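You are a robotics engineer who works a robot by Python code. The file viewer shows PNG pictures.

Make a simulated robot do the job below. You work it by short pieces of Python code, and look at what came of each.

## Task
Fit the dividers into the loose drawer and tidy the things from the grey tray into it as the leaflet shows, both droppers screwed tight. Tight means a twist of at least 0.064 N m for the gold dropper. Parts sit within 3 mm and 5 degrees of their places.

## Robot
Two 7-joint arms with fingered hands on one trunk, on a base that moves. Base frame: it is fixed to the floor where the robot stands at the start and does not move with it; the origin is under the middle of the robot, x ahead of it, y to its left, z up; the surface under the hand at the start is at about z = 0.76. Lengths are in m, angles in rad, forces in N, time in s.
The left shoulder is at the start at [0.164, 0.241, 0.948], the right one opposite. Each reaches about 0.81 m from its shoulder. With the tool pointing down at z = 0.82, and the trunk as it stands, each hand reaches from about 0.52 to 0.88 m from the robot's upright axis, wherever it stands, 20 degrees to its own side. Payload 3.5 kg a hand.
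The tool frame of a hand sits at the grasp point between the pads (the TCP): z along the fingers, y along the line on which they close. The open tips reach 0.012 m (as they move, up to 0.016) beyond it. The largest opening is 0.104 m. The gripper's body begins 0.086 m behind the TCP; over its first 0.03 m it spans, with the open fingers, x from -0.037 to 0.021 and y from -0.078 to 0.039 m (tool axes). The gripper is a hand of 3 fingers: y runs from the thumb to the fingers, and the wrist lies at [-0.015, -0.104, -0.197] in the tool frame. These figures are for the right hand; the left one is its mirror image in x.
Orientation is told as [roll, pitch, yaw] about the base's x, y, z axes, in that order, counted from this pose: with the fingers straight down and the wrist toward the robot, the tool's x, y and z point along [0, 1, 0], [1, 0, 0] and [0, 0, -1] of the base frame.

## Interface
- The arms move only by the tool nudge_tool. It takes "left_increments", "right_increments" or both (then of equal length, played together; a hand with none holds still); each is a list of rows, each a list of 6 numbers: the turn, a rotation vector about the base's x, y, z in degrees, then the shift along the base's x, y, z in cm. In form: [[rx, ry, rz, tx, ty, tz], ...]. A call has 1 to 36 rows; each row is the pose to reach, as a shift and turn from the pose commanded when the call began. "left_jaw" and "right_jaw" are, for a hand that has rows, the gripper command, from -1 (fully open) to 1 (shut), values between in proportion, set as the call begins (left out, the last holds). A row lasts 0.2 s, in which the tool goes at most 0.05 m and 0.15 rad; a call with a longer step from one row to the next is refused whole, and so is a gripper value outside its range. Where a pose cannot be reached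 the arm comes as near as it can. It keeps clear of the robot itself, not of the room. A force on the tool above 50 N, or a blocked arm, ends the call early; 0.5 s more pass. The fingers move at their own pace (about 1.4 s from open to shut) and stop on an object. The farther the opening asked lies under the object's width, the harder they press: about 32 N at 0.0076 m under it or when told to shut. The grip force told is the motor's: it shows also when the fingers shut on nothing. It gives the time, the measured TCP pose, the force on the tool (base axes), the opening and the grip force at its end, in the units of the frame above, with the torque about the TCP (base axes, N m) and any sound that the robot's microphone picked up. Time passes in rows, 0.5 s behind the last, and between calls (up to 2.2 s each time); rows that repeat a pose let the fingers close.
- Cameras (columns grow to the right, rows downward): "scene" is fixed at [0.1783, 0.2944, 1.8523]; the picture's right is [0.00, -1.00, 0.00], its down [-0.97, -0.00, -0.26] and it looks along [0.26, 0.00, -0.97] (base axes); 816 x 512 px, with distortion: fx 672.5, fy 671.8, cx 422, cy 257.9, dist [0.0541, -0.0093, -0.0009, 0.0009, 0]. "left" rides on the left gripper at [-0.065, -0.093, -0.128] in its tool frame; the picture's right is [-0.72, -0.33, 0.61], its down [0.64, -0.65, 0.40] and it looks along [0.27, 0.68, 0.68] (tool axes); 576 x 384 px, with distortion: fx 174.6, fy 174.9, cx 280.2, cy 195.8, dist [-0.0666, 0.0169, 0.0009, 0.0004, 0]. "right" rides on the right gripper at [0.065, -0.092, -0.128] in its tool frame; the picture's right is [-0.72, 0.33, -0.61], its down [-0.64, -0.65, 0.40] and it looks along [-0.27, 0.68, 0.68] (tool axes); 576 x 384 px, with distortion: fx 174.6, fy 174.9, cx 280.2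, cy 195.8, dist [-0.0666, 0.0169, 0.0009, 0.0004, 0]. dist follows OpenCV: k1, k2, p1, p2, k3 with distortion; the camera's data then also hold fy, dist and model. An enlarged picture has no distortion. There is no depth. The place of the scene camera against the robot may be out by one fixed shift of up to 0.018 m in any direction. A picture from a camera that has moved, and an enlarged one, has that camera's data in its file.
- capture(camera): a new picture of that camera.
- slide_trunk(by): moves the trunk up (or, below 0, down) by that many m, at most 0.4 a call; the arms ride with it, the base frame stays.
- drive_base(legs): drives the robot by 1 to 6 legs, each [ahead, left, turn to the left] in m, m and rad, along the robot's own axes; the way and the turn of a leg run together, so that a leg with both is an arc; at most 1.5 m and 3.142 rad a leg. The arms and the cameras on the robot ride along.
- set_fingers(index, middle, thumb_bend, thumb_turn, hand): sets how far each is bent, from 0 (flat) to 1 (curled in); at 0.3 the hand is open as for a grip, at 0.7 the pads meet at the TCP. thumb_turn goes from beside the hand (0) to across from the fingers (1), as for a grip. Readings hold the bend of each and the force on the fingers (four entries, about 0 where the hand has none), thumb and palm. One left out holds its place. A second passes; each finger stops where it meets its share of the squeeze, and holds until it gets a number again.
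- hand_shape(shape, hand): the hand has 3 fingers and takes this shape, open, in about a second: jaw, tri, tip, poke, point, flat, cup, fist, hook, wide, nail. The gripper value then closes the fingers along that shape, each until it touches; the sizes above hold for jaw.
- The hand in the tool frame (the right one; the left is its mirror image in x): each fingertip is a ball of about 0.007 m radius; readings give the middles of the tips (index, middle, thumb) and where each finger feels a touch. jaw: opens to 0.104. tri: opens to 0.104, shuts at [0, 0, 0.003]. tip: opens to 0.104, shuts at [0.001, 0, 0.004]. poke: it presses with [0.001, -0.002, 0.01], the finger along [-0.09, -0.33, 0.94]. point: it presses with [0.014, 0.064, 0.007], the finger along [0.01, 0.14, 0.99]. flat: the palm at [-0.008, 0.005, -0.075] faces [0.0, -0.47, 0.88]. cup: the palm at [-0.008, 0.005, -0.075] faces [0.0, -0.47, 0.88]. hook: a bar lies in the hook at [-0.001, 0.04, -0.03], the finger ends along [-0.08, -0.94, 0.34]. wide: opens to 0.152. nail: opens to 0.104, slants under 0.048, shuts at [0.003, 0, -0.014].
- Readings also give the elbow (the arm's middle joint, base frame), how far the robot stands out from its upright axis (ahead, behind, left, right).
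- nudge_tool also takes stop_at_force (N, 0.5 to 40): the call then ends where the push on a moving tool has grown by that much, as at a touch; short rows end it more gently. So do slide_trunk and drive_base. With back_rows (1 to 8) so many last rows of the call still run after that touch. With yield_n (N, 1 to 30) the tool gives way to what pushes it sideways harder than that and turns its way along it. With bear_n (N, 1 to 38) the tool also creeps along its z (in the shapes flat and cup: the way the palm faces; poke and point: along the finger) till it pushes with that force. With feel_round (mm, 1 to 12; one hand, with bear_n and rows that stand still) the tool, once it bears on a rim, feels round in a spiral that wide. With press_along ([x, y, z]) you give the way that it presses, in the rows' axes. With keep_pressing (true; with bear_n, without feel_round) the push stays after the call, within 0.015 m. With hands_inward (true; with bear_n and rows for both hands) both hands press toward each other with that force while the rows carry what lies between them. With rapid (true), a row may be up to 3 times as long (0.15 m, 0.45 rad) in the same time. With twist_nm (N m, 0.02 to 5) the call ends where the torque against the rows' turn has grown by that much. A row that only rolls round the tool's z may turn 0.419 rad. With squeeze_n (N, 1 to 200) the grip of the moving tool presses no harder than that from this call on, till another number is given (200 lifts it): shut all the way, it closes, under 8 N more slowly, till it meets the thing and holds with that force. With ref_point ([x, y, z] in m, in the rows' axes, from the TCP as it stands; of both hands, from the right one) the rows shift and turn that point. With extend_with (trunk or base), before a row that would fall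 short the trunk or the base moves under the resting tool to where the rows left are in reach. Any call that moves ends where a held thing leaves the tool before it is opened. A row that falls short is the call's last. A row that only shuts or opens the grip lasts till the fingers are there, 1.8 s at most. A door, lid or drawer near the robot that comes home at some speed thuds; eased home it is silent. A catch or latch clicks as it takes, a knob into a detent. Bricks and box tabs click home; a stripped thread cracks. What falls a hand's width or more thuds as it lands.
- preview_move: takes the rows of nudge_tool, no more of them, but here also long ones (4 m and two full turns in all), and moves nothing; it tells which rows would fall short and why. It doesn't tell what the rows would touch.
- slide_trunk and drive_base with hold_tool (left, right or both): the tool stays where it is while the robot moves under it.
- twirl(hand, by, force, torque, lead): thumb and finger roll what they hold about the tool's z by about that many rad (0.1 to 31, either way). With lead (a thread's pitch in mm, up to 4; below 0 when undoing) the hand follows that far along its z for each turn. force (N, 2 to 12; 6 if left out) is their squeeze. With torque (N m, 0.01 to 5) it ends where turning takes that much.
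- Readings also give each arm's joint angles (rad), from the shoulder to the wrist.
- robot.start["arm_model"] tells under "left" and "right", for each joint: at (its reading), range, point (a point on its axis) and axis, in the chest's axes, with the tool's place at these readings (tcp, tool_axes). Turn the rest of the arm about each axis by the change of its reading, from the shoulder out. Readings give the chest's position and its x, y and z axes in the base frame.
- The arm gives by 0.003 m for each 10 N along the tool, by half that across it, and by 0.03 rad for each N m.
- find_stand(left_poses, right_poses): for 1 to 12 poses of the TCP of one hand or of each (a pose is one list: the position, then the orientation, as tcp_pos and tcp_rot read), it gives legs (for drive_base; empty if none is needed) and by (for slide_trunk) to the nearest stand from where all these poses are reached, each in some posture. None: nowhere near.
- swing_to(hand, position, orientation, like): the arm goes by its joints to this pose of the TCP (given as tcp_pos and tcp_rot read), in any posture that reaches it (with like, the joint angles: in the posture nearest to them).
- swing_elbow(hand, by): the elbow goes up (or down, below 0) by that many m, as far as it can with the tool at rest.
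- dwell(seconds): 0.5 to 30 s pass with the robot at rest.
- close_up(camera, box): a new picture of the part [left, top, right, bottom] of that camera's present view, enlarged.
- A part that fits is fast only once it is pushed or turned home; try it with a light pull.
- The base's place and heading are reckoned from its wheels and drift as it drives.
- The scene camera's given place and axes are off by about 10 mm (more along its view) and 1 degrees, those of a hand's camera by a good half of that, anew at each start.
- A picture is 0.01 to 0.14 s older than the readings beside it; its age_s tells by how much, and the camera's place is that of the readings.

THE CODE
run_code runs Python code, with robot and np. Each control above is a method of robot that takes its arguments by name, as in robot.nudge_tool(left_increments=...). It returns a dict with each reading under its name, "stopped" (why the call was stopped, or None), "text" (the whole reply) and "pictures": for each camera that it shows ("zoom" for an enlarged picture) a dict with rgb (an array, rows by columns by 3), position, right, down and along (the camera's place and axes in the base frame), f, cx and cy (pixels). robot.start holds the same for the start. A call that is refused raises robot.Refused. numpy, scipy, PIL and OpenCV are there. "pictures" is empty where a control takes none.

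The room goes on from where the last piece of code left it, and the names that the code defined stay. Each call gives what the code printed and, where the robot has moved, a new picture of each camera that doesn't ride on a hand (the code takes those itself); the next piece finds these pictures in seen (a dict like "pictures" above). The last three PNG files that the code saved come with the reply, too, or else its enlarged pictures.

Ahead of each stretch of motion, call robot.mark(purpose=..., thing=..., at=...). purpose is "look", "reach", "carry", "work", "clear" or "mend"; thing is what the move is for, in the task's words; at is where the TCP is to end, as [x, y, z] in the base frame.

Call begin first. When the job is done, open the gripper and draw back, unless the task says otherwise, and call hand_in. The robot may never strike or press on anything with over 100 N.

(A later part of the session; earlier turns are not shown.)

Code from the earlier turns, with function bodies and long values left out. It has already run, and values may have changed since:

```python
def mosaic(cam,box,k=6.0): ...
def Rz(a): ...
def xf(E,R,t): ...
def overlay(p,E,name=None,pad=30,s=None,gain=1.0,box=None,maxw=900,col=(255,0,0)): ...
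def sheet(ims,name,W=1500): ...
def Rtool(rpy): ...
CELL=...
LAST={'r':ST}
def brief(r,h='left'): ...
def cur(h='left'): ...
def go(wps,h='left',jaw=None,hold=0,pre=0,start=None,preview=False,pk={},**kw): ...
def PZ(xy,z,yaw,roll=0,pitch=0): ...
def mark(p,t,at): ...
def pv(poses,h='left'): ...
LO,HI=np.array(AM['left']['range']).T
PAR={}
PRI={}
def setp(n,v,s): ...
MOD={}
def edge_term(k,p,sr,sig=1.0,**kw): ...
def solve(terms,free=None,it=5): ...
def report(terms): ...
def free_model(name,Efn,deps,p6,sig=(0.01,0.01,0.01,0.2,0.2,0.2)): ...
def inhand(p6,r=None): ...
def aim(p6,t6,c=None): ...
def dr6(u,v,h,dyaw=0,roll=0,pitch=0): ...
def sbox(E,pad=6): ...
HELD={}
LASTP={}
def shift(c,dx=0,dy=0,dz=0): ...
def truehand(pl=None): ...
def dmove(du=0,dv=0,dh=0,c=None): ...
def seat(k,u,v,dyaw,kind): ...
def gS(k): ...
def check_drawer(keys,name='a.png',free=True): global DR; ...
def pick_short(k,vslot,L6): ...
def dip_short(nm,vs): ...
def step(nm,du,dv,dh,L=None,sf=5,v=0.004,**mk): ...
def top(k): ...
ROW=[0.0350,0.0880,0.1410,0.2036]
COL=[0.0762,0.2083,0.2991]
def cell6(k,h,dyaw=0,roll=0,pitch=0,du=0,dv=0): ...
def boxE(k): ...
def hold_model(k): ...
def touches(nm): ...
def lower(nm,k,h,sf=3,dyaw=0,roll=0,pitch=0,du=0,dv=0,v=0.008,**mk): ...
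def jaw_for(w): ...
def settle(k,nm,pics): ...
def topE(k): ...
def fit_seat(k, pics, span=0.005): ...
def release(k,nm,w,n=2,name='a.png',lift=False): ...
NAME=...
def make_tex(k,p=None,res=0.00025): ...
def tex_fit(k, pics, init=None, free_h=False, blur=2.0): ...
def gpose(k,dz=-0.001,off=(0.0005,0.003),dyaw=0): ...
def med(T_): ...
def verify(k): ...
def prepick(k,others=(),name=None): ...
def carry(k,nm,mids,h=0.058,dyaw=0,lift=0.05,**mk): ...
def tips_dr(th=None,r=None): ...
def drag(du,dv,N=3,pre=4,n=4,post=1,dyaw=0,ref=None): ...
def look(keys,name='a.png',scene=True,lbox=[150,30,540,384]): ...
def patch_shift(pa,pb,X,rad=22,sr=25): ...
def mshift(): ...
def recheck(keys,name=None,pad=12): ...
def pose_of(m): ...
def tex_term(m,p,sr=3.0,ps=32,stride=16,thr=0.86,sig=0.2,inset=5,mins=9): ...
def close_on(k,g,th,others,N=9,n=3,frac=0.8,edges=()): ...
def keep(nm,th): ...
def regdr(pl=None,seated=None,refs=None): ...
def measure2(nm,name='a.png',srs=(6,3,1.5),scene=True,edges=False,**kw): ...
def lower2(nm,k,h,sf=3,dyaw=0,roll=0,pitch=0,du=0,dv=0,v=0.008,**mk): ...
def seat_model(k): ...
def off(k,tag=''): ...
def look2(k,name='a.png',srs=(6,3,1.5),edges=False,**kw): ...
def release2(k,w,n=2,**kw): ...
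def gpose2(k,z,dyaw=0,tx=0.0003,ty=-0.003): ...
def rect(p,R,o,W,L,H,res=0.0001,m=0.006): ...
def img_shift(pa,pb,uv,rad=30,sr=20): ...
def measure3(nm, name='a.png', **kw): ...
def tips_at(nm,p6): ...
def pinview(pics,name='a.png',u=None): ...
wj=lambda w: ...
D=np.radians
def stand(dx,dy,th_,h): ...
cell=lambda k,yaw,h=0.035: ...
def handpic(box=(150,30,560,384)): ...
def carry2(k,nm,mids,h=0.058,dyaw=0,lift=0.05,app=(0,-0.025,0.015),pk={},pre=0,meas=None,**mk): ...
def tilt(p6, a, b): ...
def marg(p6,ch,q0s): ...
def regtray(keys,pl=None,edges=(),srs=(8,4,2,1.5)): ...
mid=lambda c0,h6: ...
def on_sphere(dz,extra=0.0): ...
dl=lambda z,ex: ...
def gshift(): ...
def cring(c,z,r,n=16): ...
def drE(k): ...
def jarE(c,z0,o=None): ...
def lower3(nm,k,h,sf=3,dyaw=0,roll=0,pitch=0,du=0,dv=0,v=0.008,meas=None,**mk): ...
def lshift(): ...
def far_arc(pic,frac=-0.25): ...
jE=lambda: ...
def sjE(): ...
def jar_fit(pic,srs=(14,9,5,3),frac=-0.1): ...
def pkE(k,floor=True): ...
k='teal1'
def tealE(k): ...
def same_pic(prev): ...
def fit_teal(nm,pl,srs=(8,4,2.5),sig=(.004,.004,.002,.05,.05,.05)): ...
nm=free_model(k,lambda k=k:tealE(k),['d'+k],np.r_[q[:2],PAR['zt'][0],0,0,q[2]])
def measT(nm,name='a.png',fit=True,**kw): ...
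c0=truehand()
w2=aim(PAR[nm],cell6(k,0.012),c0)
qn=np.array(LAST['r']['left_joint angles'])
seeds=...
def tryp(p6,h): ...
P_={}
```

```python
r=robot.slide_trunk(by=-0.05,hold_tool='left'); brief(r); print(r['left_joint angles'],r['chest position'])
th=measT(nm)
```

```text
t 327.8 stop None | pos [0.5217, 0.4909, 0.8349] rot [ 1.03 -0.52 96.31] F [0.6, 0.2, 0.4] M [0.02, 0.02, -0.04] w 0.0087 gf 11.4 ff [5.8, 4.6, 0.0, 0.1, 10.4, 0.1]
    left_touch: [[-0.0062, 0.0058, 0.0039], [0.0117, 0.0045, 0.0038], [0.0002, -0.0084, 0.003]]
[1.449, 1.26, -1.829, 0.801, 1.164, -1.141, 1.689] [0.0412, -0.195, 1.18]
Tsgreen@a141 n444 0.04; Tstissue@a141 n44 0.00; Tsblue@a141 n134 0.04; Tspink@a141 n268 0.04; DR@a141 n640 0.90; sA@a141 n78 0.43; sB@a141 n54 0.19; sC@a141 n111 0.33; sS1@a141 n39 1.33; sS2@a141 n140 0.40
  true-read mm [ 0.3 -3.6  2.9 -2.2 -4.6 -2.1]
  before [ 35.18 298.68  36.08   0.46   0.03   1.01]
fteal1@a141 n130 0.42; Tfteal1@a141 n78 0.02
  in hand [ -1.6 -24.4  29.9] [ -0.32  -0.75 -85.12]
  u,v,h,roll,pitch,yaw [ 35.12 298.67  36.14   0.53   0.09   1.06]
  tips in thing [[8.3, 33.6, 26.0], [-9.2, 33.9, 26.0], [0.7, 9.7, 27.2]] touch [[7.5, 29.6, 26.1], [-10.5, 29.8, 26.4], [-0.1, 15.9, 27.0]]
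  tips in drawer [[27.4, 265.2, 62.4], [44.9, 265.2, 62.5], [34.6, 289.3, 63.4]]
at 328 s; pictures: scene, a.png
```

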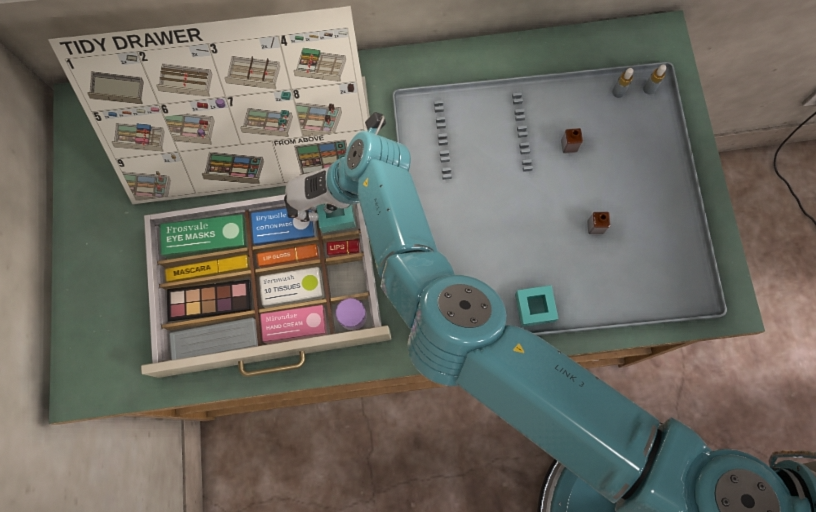

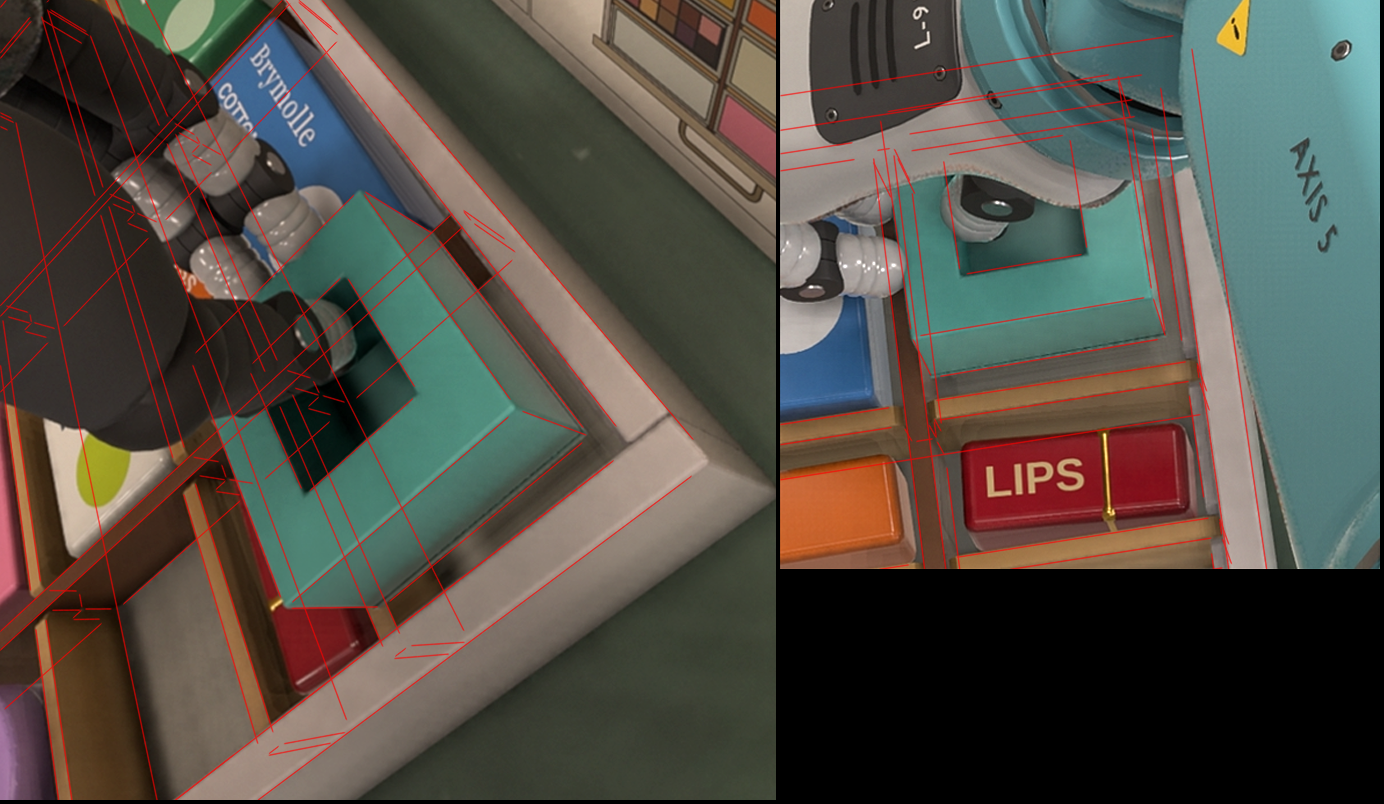

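```python
r=lower3(nm,k,0.0125,meas=measT); print(LAST['r']['left_bend'])
```

```text
4 rows: every row is in reach

4 rows t 329.1 stop None | pos [0.5228, 0.4916, 0.8117] rot [ 1.09  0.   94.71] F [-0.6, -0.3, 0.1] M [0.0, 0.0, 0.0] w 0.0087 gf 11.6 ff [5.8, 4.4, 0.0, 0.0, 10.4, 0.0]
    left_touch: [[-0.0073, 0.006, 0.0044], [0.0114, 0.0035, 0.0048], [-0.0004, -0.0077, 0.0028]] / left joints allow a turn about the tool's z of: [0.873, -0.175]
    off target mm [ 0.3  4.3 -2.3] deg [ 0.31  0.25 -0.43] q [1.365, 1.211, -1.82, 0.719, 1.215, -1.061, 1.66]
Tsgreen@a142 n390 0.05; Tstissue@a142 n74 0.01; Tsblue@a142 n66 0.05; Tspink@a142 n306 0.04; Tslips@a142 n56 0.04; DR@a142 n514 1.04; sA@a142 n24 0.73; sB@a142 n61 0.20; sC@a142 n121 0.30; sS1@a142 n48 0.69; sS2@a142 n125 0.43
  true-read mm [ 0.7 -4.3  1.  -1.1 -3.7  1. ]
  before [ 34.32 299.25  11.29  -0.02   0.25  -0.37]
fteal1@a142 n100 0.64; Tfteal1@a142 n80 0.03
  in hand [ -0.2 -24.   30.8] [ -0.14   0.89 -84.58]
  u,v,h,roll,pitch,yaw [ 35.67 298.7   10.42   0.17   1.89   0.18]
  tips in thing [[9.2, 33.1, 27.0], [-8.3, 33.5, 26.5], [1.3, 9.2, 28.0]] touch [[9.4, 29.1, 26.6], [-9.4, 28.4, 25.9], [1.3, 16.1, 28.1]]
  tips in drawer [[25.7, 265.7, 37.2], [43.2, 265.3, 37.3], [33.5, 289.6, 38.4]]
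want 35.0 299.09999999999997 hand err [ 1.   0.  -1.2  4.4  0.7 -6.4]
[0.68, 0.68, 0.65, 1.0]
at 329 s; pictures: scene, a.png
```

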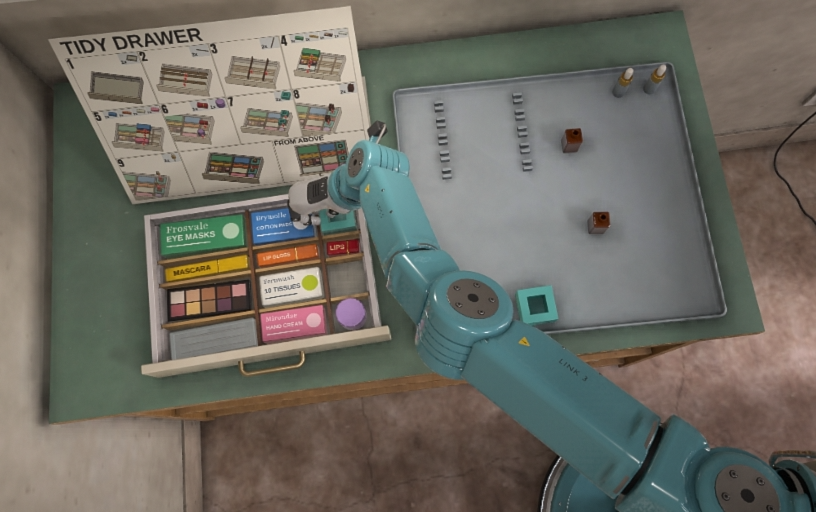

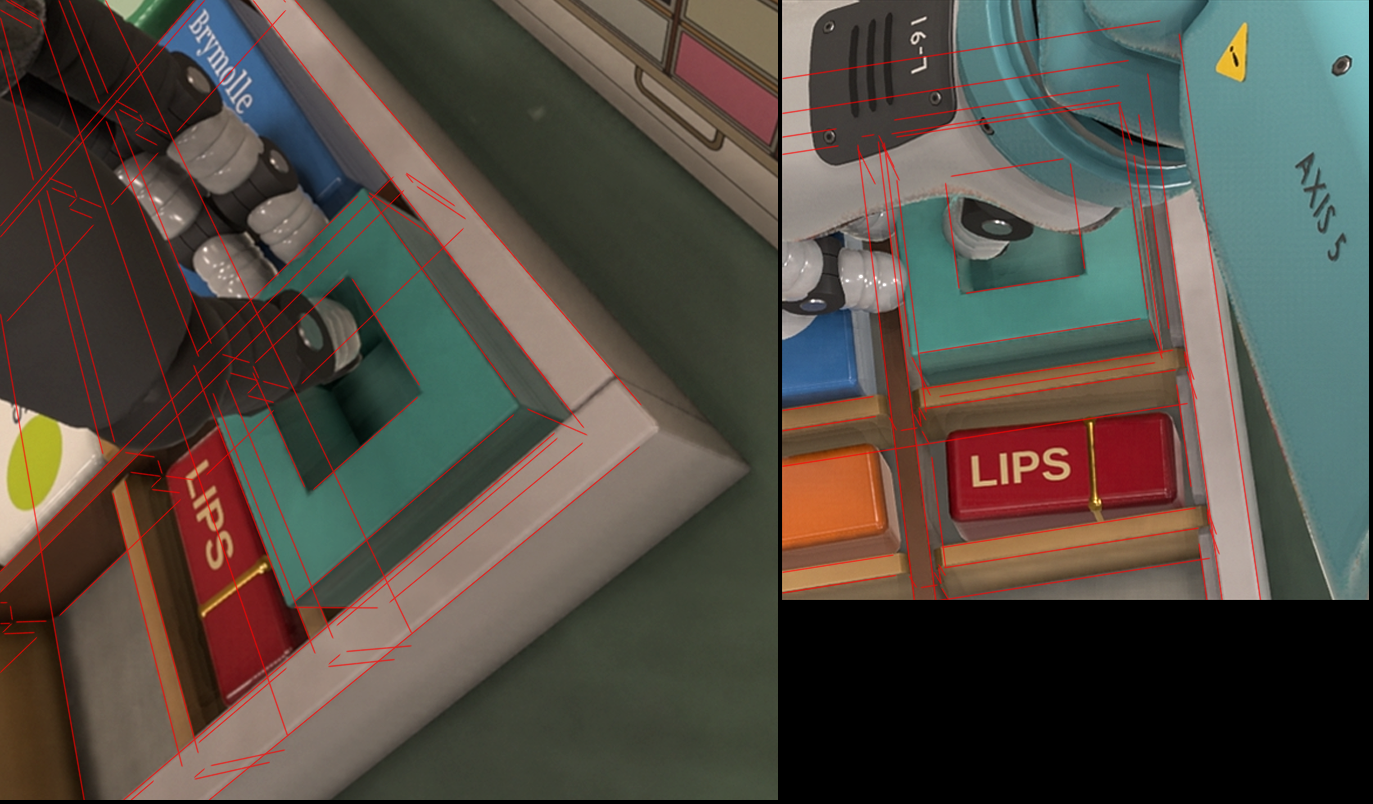

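```python
def seat_teal(k):
    setp('s'+k,[ROW[CELL[k][0]],COL[CELL[k][1]],0.0],[0.01,0.01,0.2])
    def topE_(k=k):
        H=PAR['d'+k][2]; return [e for e in tealE(k) if abs(e[0][2]-H)<1e-6 and abs(e[1][2]-H)<1e-6]
    MOD['s'+k]=(['s'+k,'DRp','d'+k],lambda:xf(tealE(k),Rz(PAR['DRp'][2]+PAR['s'+k][2]),dr6(PAR['s'+k][0],PAR['s'+k][1],0)[:3]))
    MOD['t'+k]=(['s'+k,'DRp','d'+k],lambda:xf(topE_(),Rz(PAR['DRp'][2]+PAR['s'+k][2]),dr6(PAR['s'+k][0],PAR['s'+k][1],0)[:3]))
def look_teal(k,name='a.png',srs=(14,8,4,2.5),scene=True,**kw):
    pl,th=regdr(**kw); m='s'+k; ps_=mosaic('scene',sbox(MOD[m][1](),12)); LASTP['s']=ps_
    for p_,tag in ((ps_,'scene'),(pl,'left')):
        if tag=='scene' and not scene: continue
        PRI[m]=(PAR[m].copy(),np.array([.01,.01,.2]))
        for sr in srs:
            T_=[edge_term('t'+k,p_,sr,mask=tealmask,thr=1.2)]
            if any(T_): solve(T_,free=[m])
        if any(T_): report(T_); off(k,tag)
    print('  tips in drawer',tips_dr(th).round(1).tolist())
    sheet([overlay(pl,MOD['t'+k][1](),pad=110,maxw=750,gain=1.3),overlay(ps_,MOD['t'+k][1](),pad=60,maxw=650,gain=1.3)],name,W=1450); return th
def tealmask(p,X,uv):
    u,v=np.round(uv).astype(int); w=p['rgb'][max(0,v-9):v+10,max(0,u-9):u+10].reshape(-1,3).astype(float)
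    t=(w[:,1]>w[:,0]*1.3)&(w[:,1]>w[:,2]*1.0); return t.mean()>0.25
print(LAST['r']['left_fingertips'])
mark('clear',NAME[k],cur())
r=robot.set_fingers(index=0.67,middle=0.675,thumb_bend=0.60,hand='left'); brief(r); print(r['left_fingertips'],r['left_bend'])
seat_teal(k); th=look_teal(k)
```

```text
[[-0.0067, 0.0099, 0.004], [0.0108, 0.0087, 0.0042], [-0.0011, -0.0146, 0.0028]]
t 330.2 stop None | pos [0.5224, 0.492, 0.812] rot [ 1.09 -0.06 94.82] F [0.2, 1.0, 0.5] M [-0.01, 0.03, -0.02] w 0.0176 gf 0.0 ff [0.0, 0.0, 0.0, 0.0, 0.0, 0.1]
    left_mean force: [0.1, 0.06, -0.15] / right_mean force: [-0.12, -0.02, 0.09]
[[-0.0071, 0.0117, 0.0029], [0.0112, 0.0112, 0.0038], [0.0018, -0.0212, 0.0019]] [0.68, 0.67, 0.59, 1.0]
Tsgreen@a143 n400 0.05; Tstissue@a143 n38 0.01; Tsblue@a143 n68 0.06; Tspink@a143 n288 0.04; Tslips@a143 n52 0.04; DR@a143 n518 1.02; sA@a143 n46 0.24; sB@a143 n55 0.22; sC@a143 n113 0.31; sS1@a143 n46 0.71; sS2@a143 n124 0.48
  true-read mm [ 0.6 -4.4  0.9 -1.6 -3.4 -0.8]
tteal1@scene n58 0.31
  teal1 scene off: du -0.3 dv -2.1 (2.2 mm), -1.4 deg
tteal1@a143 n83 0.20
  teal1 left off: du -0.2 dv -2.5 (2.5 mm), -1.3 deg
  tips in drawer [[25.5, 263.5, 38.5], [43.8, 262.4, 37.9], [37.3, 295.5, 39.5]]
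at 330 s; pictures: scene, a.png
```

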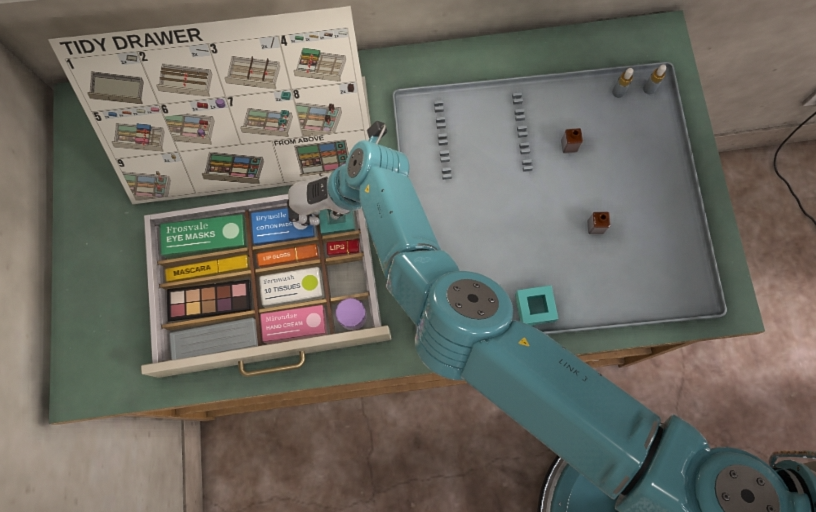

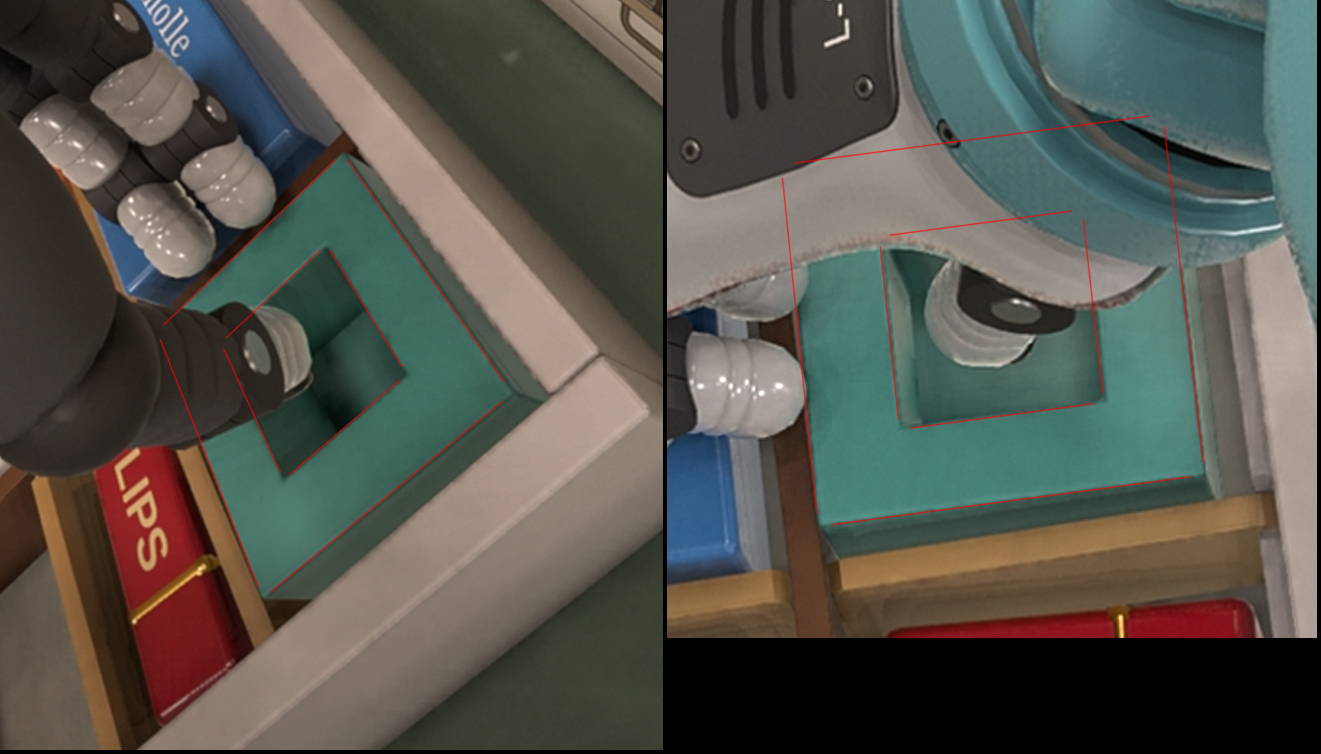

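```python
c0=truehand(); w1=dmove(0,0.002,0.004,c0); w2=dmove(0,0.012,0.003,c0)
mark('work',NAME[k],dmove(0,0.0155,0,c0))
r=go([w1,w2],start=c0,pk=dict(v=0.012,blend=0.003,vend=0.003))
pl,th=regdr(); print(tips_dr(th).round(1))
r=drag(0.0002,0.0035,N=3,pre=3,n=3,post=1)
th=look_teal(k,scene=False)
```

```text
2 rows t 330.9 stop None | pos [0.5256, 0.4814, 0.8135] rot [ 1.09 -0.06 94.82] F [0.3, 0.2, -0.7] M [0.04, 0.02, 0.03] w 0.0176 gf 0.0 ff [0.0, 0.1, 0.1, 0.0, 0.0, 0.0]
    left joints allow a turn about the tool's z of: [0.873, -0.175]
    off target mm [ 0.5  5.6 -2.4] deg [0.09 0.19 0.05] q [1.386, 1.232, -1.822, 0.794, 1.178, -1.094, 1.712]
Tsgreen@a144 n406 0.05; Tstissue@a144 n24 0.00; Tsblue@a144 n86 0.06; Tspink@a144 n256 0.05; Tslips@a144 n32 0.07; DR@a144 n548 0.99; sA@a144 n49 0.59; sB@a144 n40 0.15; sC@a144 n103 0.28; sS1@a144 n39 0.49; sS2@a144 n116 0.48
  true-read mm [-0.7 -4.2  1.8 -2.5 -4.3 -0.3]
[[ 26.9 276.   40.9]
 [ 43.8 272.9  40.3]
 [ 37.7 306.   40.2]]
t 332.8 stop None | pos [0.5246, 0.477, 0.8124] rot [ 1.03 -0.17 94.88] F [0.5, 0.6, 2.6] M [-0.01, -0.01, 0.03] w 0.0198 gf 0.9 ff [1.2, 0.0, 0.1, 0.1, 0.6, 0.0]
    left_touch: [[-0.01, 0.0138, 0.0121], -, [-0.0015, -0.0242, 0.0121]] / left joints allow a turn about the tool's z of: [0.873, -0.175]
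   tips [[-0.0056, 0.013, 0.0044], [0.0112, 0.0112, 0.0038], [0.0022, -0.0212, 0.0036]]
Tsgreen@a145 n402 0.05; Tstissue@a145 n16 0.01; Tsblue@a145 n86 0.06; Tspink@a145 n240 0.04; Tslips@a145 n22 0.07; DR@a145 n549 0.95; sA@a145 n47 0.60; sB@a145 n40 0.19; sC@a145 n100 0.31; sS1@a145 n40 0.64; sS2@a145 n109 0.48
  true-read mm [ 0.5 -3.9  0.8 -0.9 -3.3 -1.8]
tteal1@a145 n66 0.35
  teal1 left off: du -0.1 dv -2.2 (2.2 mm), -1.5 deg
  tips in drawer [[27.4, 276.7, 37.4], [44.3, 277.0, 38.3], [38.2, 310.1, 38.1]]
at 333 s; pictures: scene, a.png
```

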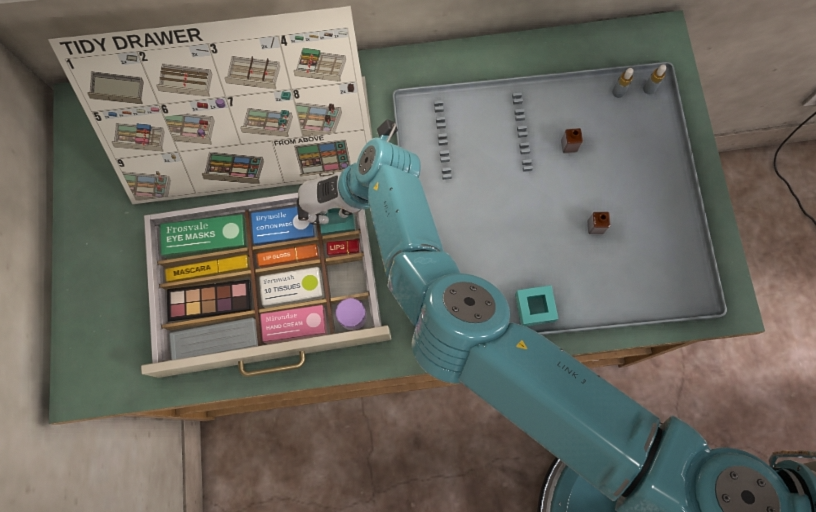

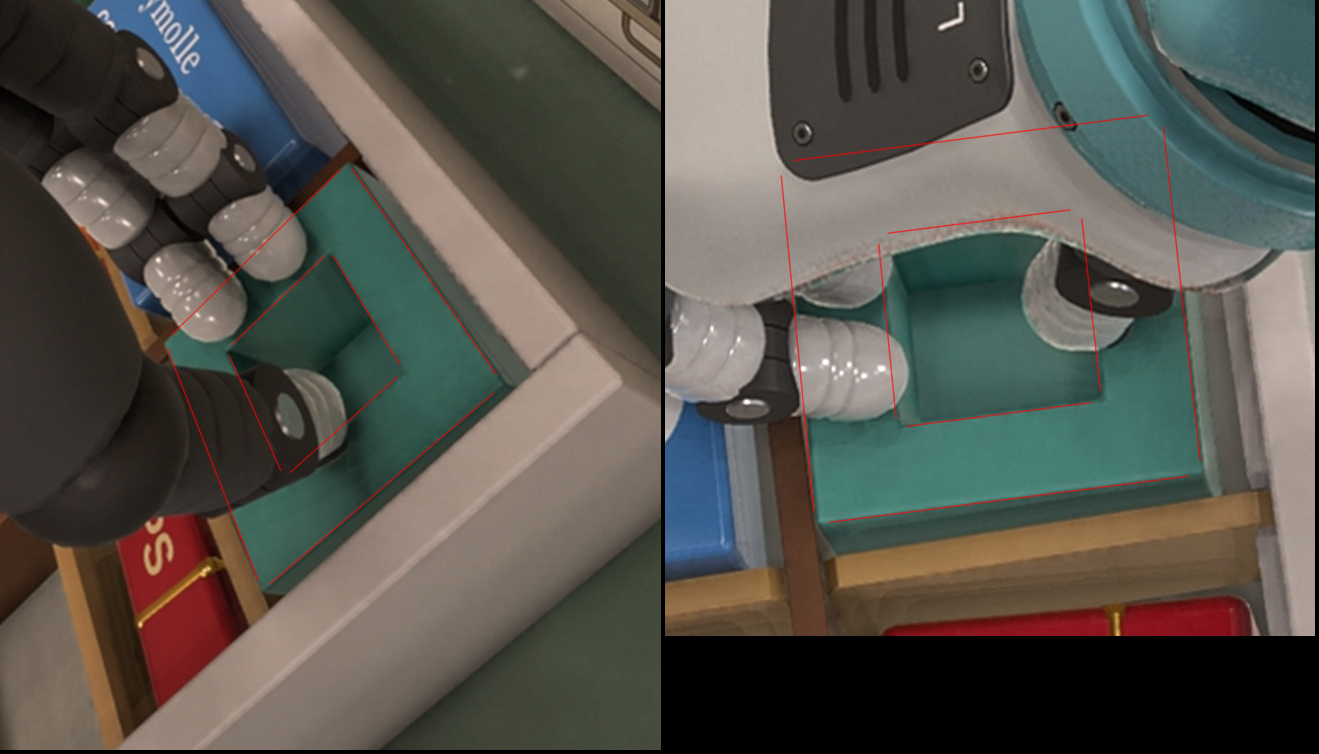

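```python
r=drag(0.0,0.0024,N=3,pre=0,n=3,post=1)
th=look_teal(k,scene=False)
```

```text
t 333.9 stop stopped in row 3 (left hand): the held thing left the tool; the commanded pose is now the measured one | pos [0.5249, 0.4753, 0.8131] rot [ 0.92  0.   94.77] F [0.5, 0.3, 0.9] M [-0.02, -0.01, -0.01] w 0.0246 gf 1.1 ff [0.0, 0.0, 0.0, 0.0, 1.5, 0.1]
    left_touch: [-, -, [-0.0048, -0.0261, 0.0133]] / left joints allow a turn about the tool's z of: [0.873, -0.175] / stopped in row 3 (left hand): the held thing left the tool; the commanded pose is now the measured one
   tips [[-0.0078, 0.0161, 0.0045], [0.0112, 0.0112, 0.0038], [-0.0017, -0.0233, 0.0036]]
Tsgreen@a146 n390 0.06; Tstissue@a146 n20 0.00; Tsblue@a146 n66 0.06; Tspink@a146 n242 0.04; Tslips@a146 n20 0.08; DR@a146 n554 0.96; sA@a146 n54 0.72; sB@a146 n37 0.18; sC@a146 n102 0.27; sS1@a146 n39 0.63; sS2@a146 n114 0.51
  true-read mm [ 0.1 -3.6  0.9  0.9 -3.6  0. ]
tteal1@a146 n65 0.81
  teal1 left off: du -1.4 dv 0.6 (1.5 mm), -1.2 deg
  tips in drawer [[25.2, 275.2, 38.0], [44.6, 278.4, 39.0], [34.9, 313.9, 38.8]]
at 334 s; pictures: scene, a.png
```

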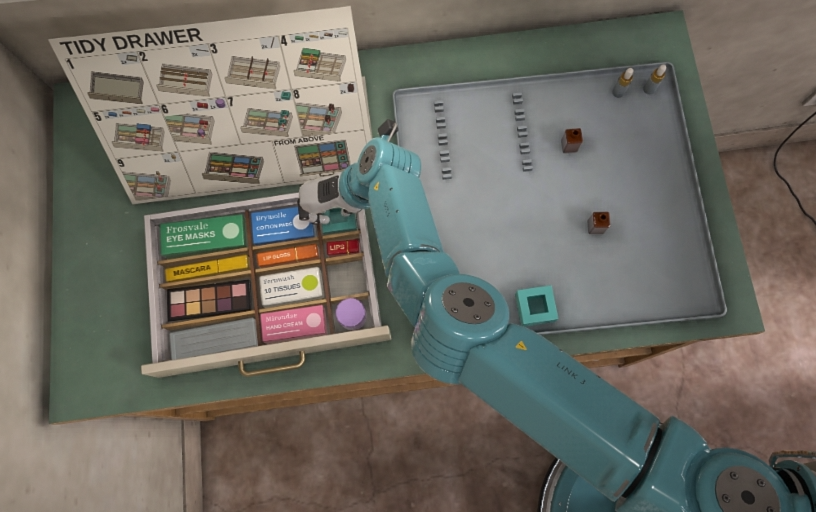

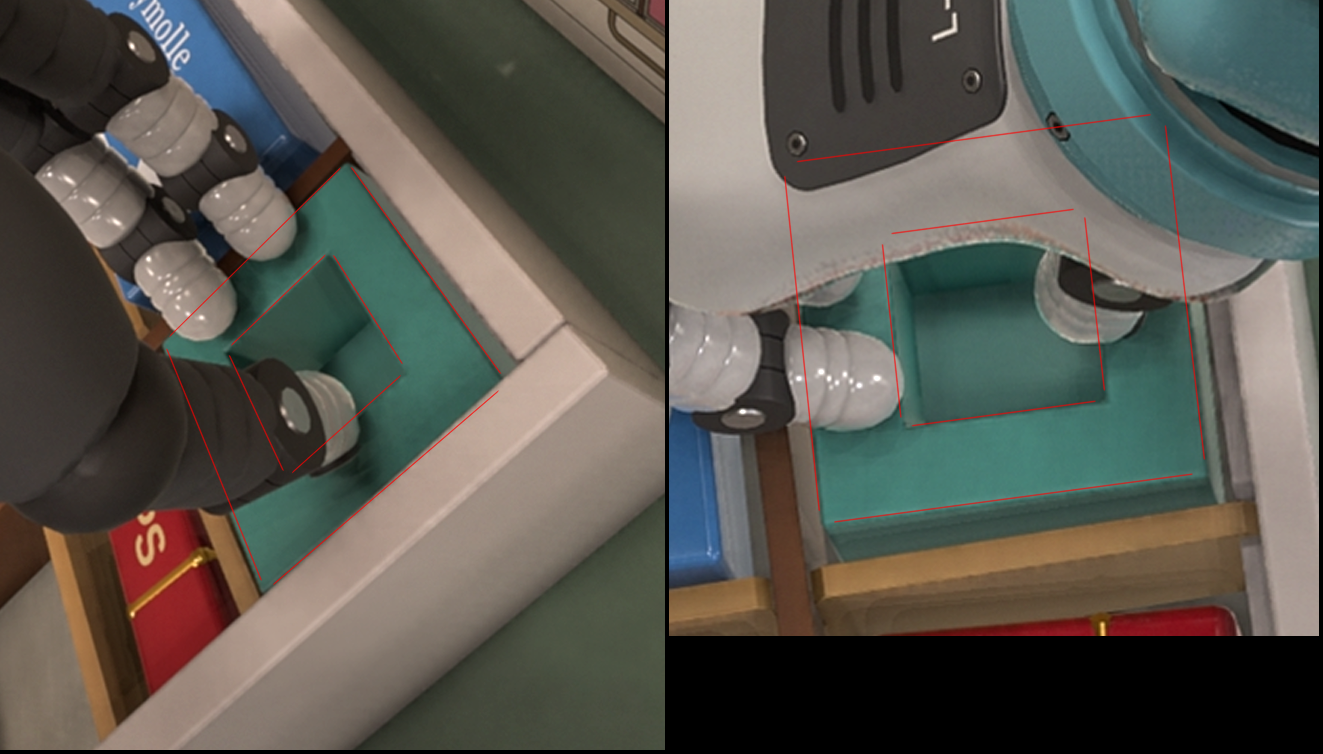

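```python
k='teal2'; c0=truehand(); g=gpose2(k,top(k)-0.0008,0,tx=0.001,ty=-0.0235); print(g,top(k))
hv=shift(g,dz=0.022)
w0=dmove(0,0,0.012,c0); w1=dmove(0.004,0.004,0.05,c0)
mid=np.r_[0.47,0.30,0.868,0,0,D(50)]
wps=[(w0,0.012),w1,mid,shift(g,dx=0.012,dy=0.03,dz=0.048),hv]
rr=go(wps+[g],start=c0,preview=True,pk=dict(blend=0.04))
if 'every row' in rr['text']:
    mark('reach',NAME[k],g)
    r=go(wps,start=c0,pk=dict(blend=0.04))
    pl,th=regtray(['teal2'],edges=('kteal2',)); PB1=pl
    overlay(pl,MOD[k][1]()+MOD['k'+k][1](),'a.png',pad=160,maxw=1000,gain=1.3)
```

```text
[0.4046 0.1397 0.7991 0.     0.     0.1646] 0.7999478964656319
18 rows: every row is in reach

17 rows t 337.9 stop None | pos [0.4045, 0.143, 0.8207] rot [0.11 0.   9.85] F [0.6, 0.2, -0.3] M [0.02, 0.05, 0.01] w 0.0228 gf 0.2 ff [0.1, 0.0, 0.0, 0.0, 0.0, 0.1]
    left joints allow a turn about the tool's z of: [0.698, -1.571]
    off target mm [-0.1  3.3 -0.4] deg [0.11 0.   0.42] q [1.349, 1.696, -1.953, 2.398, 0.236, -0.97, 1.656]
Tteal2@a147 n86 0.03; kteal2@a147 n35 0.37
  true-read mm [ 2.  -1.2  1.2  0.  -0.7 -2.7]
at 338 s; pictures: scene, a.png
```

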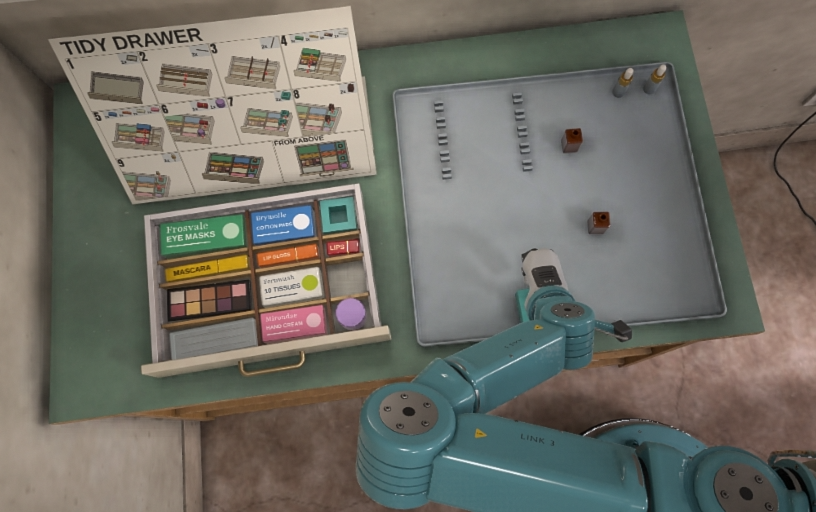

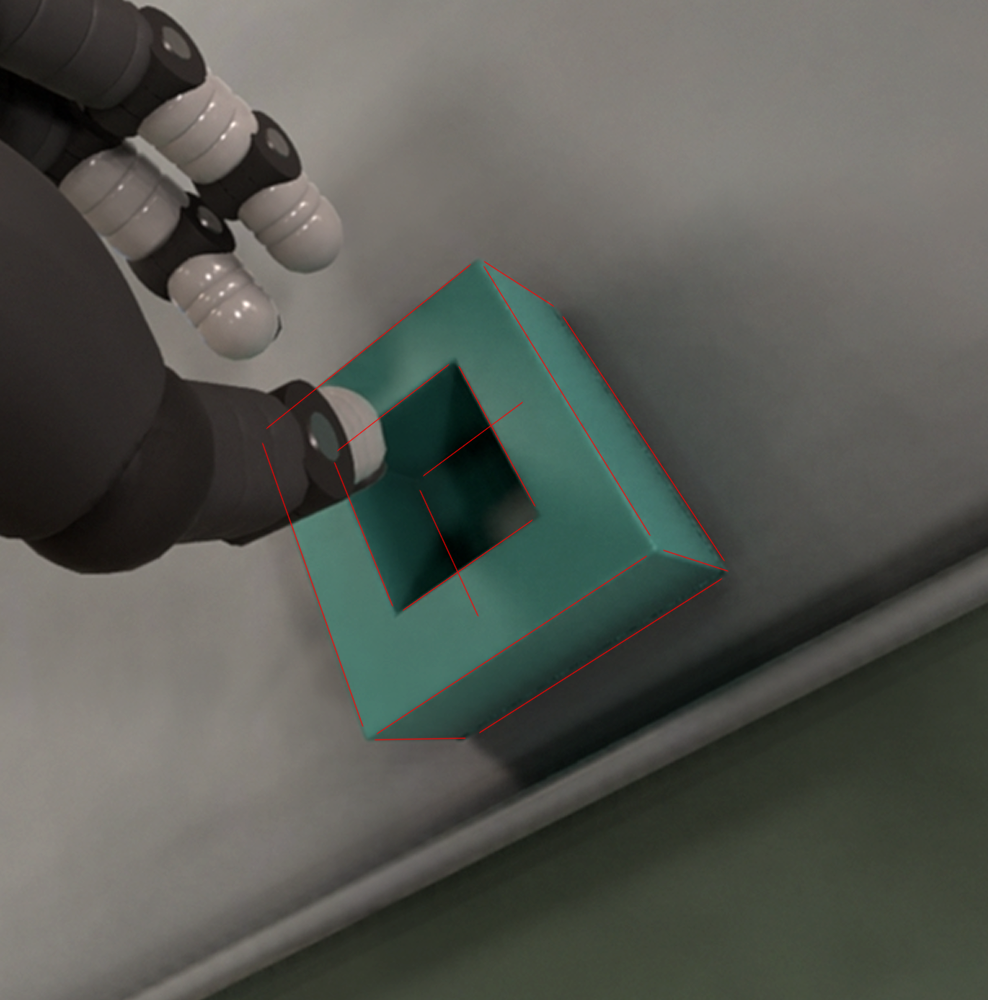

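```python
def scene_teal(k,pb=None):
    m='s'+k; pb=pb or mosaic('scene',sbox(MOD[m][1](),12)); PRI[m]=(PAR[m].copy(),np.array([.01,.01,.2]))
    for sr in (10,5,3): T_=[edge_term('t'+k,pb,sr,mask=tealmask,thr=1.2)]; solve(T_,free=[m])
    report(T_); off(k,'scene'); return pb
scene_teal('teal1')
c0=truehand(); print(((g-c0)*1000).round(1))
r=go([shift(g,dz=0.013),shift(g,dz=0.001)],start=c0,jaw=jaw_for(0.023),pk=dict(v=0.012,blend=0.004,vend=0.002),stop_at_force=3)
pl,th=regtray([k],edges=('k'+k,)); print(((g-th)*1000).round(1)); PB2=pl
q=PAR['p'+k]; tp=(np.array(LAST['r']['left_fingertips'])@Rtool(th[3:]).T+th[:3]-np.r_[q[:2],PAR['zt'][0]])@Rz(q[2]); print((tp*1000).round(1))
overlay(pl,MOD[k][1]()+MOD['k'+k][1](),'a.png',pad=160,maxw=800,gain=1.4);
```

```text
tteal1@scene n100 0.34
  teal1 scene off: du -1.0 dv 1.4 (1.7 mm), -1.7 deg
[ -1.9  -2.1 -22.7  -2.    0.7  -4.7]
3 rows t 339.2 stop None | pos [0.4018, 0.1423, 0.7986] rot [0.23 0.06 9.22] F [-0.6, -0.4, 0.3] M [-0.02, 0.02, -0.01] w 0.0229 gf 0.1 ff [0.0, 0.0, 0.0, 0.0, 0.0, 0.0]
    left joints allow a turn about the tool's z of: [0.698, -1.571]
    off target mm [-2.8  2.6 -1.5] deg [ 0.23  0.06 -0.21] q [1.311, 1.646, -1.997, 2.353, 0.141, -0.951, 1.738]
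Tteal2@a148 n80 0.03; kteal2@a148 n24 0.39
  true-read mm [ 1.9 -1.5  0.4 -2.  -0.8  0.5]
[ 0.9 -1.1  0.1 -2.  -0.2  3.1]
[[40.4 -5.5 27.3]
 [41.8 11.5 27.6]
 [ 4.1 -0.1 27.5]]
at 339 s; pictures: scene, a.png
```

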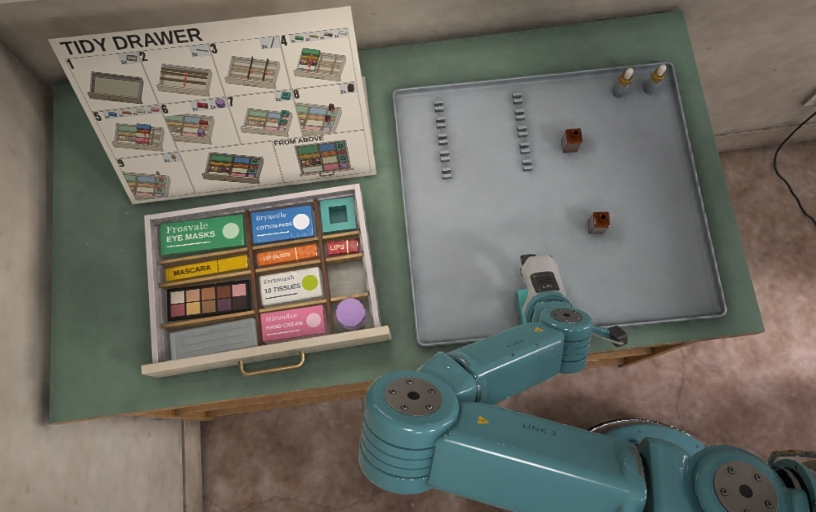

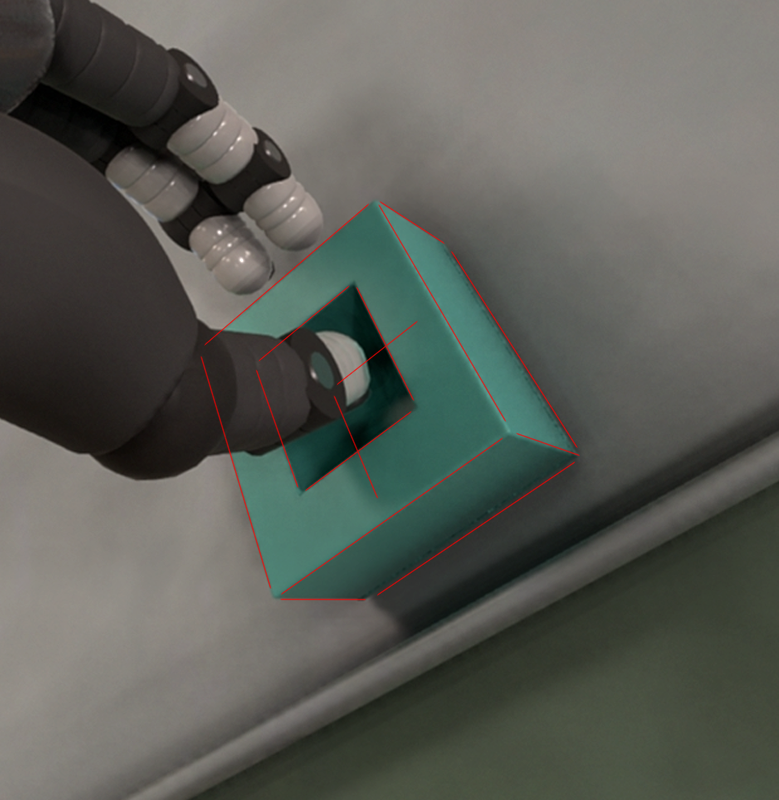

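```python
r=robot.nudge_tool(left_increments=[[0,0,0,0.06,-0.08,0]]*4,left_jaw=1.0,squeeze_n=11); brief(r); print(r['left_fingertips'])
pl=same_pic(PB2); th=truehand(pl)
q=PAR['p'+k]; nm=free_model(k,lambda k=k:tealE(k),['d'+k],np.r_[q[:2],PAR['zt'][0],0,0,q[2]+D(3)]); HELD[nm]=inhand(PAR[nm])
fit_teal(nm,pl,srs=(14,8,4,2.5),sig=(.004,.004,.001,.02,.02,.1)); print('moved',((PAR[nm]-np.r_[q[:2],PAR['zt'][0],0,0,q[2]])*1000).round(1)); keep(nm,th); touches(nm)
overlay(pl,MOD[nm][1](),'a.png',pad=160,maxw=800,gain=1.4)
c0=truehand(); h6=aim(PAR[nm],cell6(k,0.052),c0); print(h6, pv([shift(cur(),dz=0.015),shift(cur(),dx=0.01,dy=0.03,dz=0.055)]))
```

```text
t 340.4 stop None | pos [0.4036, 0.1414, 0.7977] rot [ 0.23 -0.06  9.22] F [-0.6, 0.2, 0.3] M [-0.01, -0.05, 0.0] w 0.0115 gf 11.3 ff [4.6, 3.0, 0.0, 0.0, 7.7, 0.0]
    left_mean force: [0.24, 0.31, 0.27] / left_touch: [[-0.0057, 0.0073, 0.0021], [0.0112, 0.0059, 0.004], [0.0, -0.0071, 0.002]] / right_mean force: [-0.07, -0.2, -0.08] / left joints allow a turn about the tool's z of: [0.698, -1.571]
[[-0.006, 0.0111, 0.0032], [0.0111, 0.011, 0.005], [-0.0001, -0.0126, 0.0019]]
fteal2@a149 n129 0.40; Tfteal2@a149 n76 0.04
moved [  0.7  -0.4   0.4   3.3 -20.4  46.3]
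  in hand [  0.5 -22.2  31.1] [ 0.16 -1.18  2.77]
  tips in thing [[33.5, -8.0, 27.2], [34.2, 9.0, 25.4], [10.1, -1.0, 29.0]] touch [[29.7, -7.5, 28.4], [29.1, 9.4, 26.5], [15.6, -1.2, 28.8]]
  tips in drawer [[200.4, 602.8, 24.9], [200.3, 585.7, 23.1], [224.0, 596.6, 26.2]]
[ 0.4442  0.4472  0.8541 -0.0038  0.0205  0.1265] every row is in reach
at 340 s; pictures: scene, a.png
```

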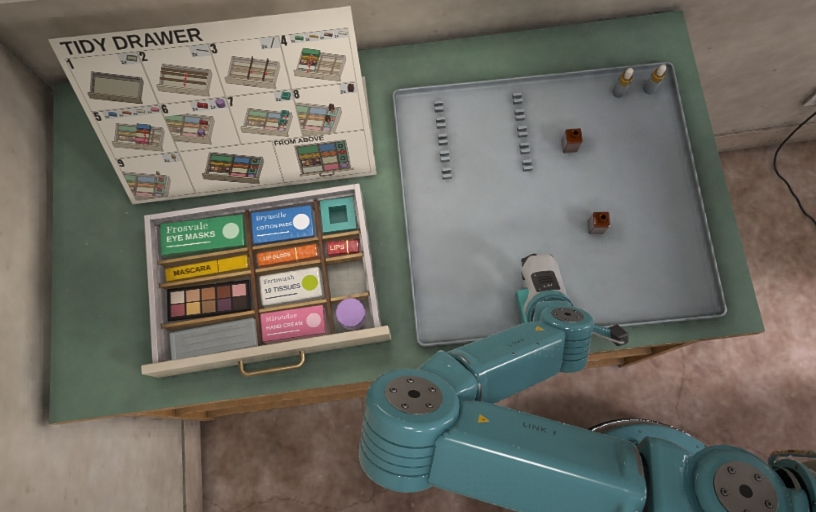

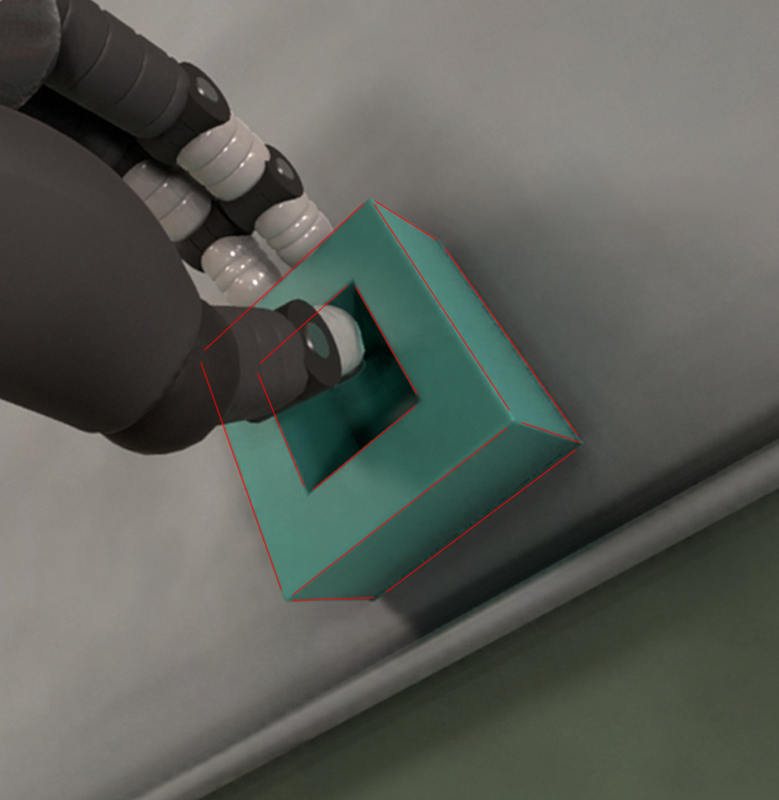

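```python
th=carry2(k,nm,lambda c0,h6:[np.r_[c0[0]+0.015,c0[1]+0.08,c0[2]+0.07,c0[3:]]],h=0.05,lift=0.045,app=(0,-0.02,0.018),pre=0,meas=measT)
```

```text
13 rows: every row is in reach

13 rows t 343.5 stop None | pos [0.4453, 0.4489, 0.8491] rot [-0.11  1.03  7.39] F [0.5, 0.2, -0.8] M [0.02, 0.02, -0.02] w 0.0107 gf 11.4 ff [5.5, 3.5, 0.0, 0.0, 9.0, 0.0]
    left_touch: [[-0.0057, 0.0077, 0.0028], [0.0102, 0.0066, 0.0038], [-0.0004, -0.0078, 0.003]] / left joints allow a turn about the tool's z of: [0.698, 0.0]
    off target mm [ 1.1  1.7 -3. ] deg [ 0.1  -0.14  0.14] q [1.396, 1.834, -1.854, 1.326, 2.178, -0.433, -0.517]
Tsgreen@a150 n478 0.05; Tspal@a150 n450 0.03; Tstissue@a150 n304 0.04; Tsgloss@a150 n76 0.03; Tsblue@a150 n6 0.12; Tspink@a150 n214 0.11; DR@a150 n593 1.00; sA@a150 n189 0.90; sB@a150 n203 0.49; sC@a150 n198 0.97; sS1@a150 n133 0.66; sS2@a150 n61 0.35
  true-read mm [ 1.5 -3.8  1.2 -4.5 -7.2 -2.1]
  before [138.56 301.76  47.96  -0.18  -0.55   0.03]
fteal2@a150 n129 0.34; Tfteal2@a150 n70 0.05
  in hand [ -0.1 -22.3  31.5] [-1.35  0.44  2.51]
  u,v,h,roll,pitch,yaw [138.75 302.38  47.57  -1.7    1.08  -0.25]
  tips in thing [[32.9, -8.0, 28.4], [33.5, 7.9, 27.9], [10.2, -1.0, 29.6]] touch [[29.6, -7.6, 28.8], [29.2, 8.4, 28.1], [14.3, -1.6, 28.6]]
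  tips in drawer [[105.3, 309.7, 75.6], [104.7, 293.8, 74.5], [128.0, 302.6, 77.0]]
at 343 s; pictures: scene, a.png
```

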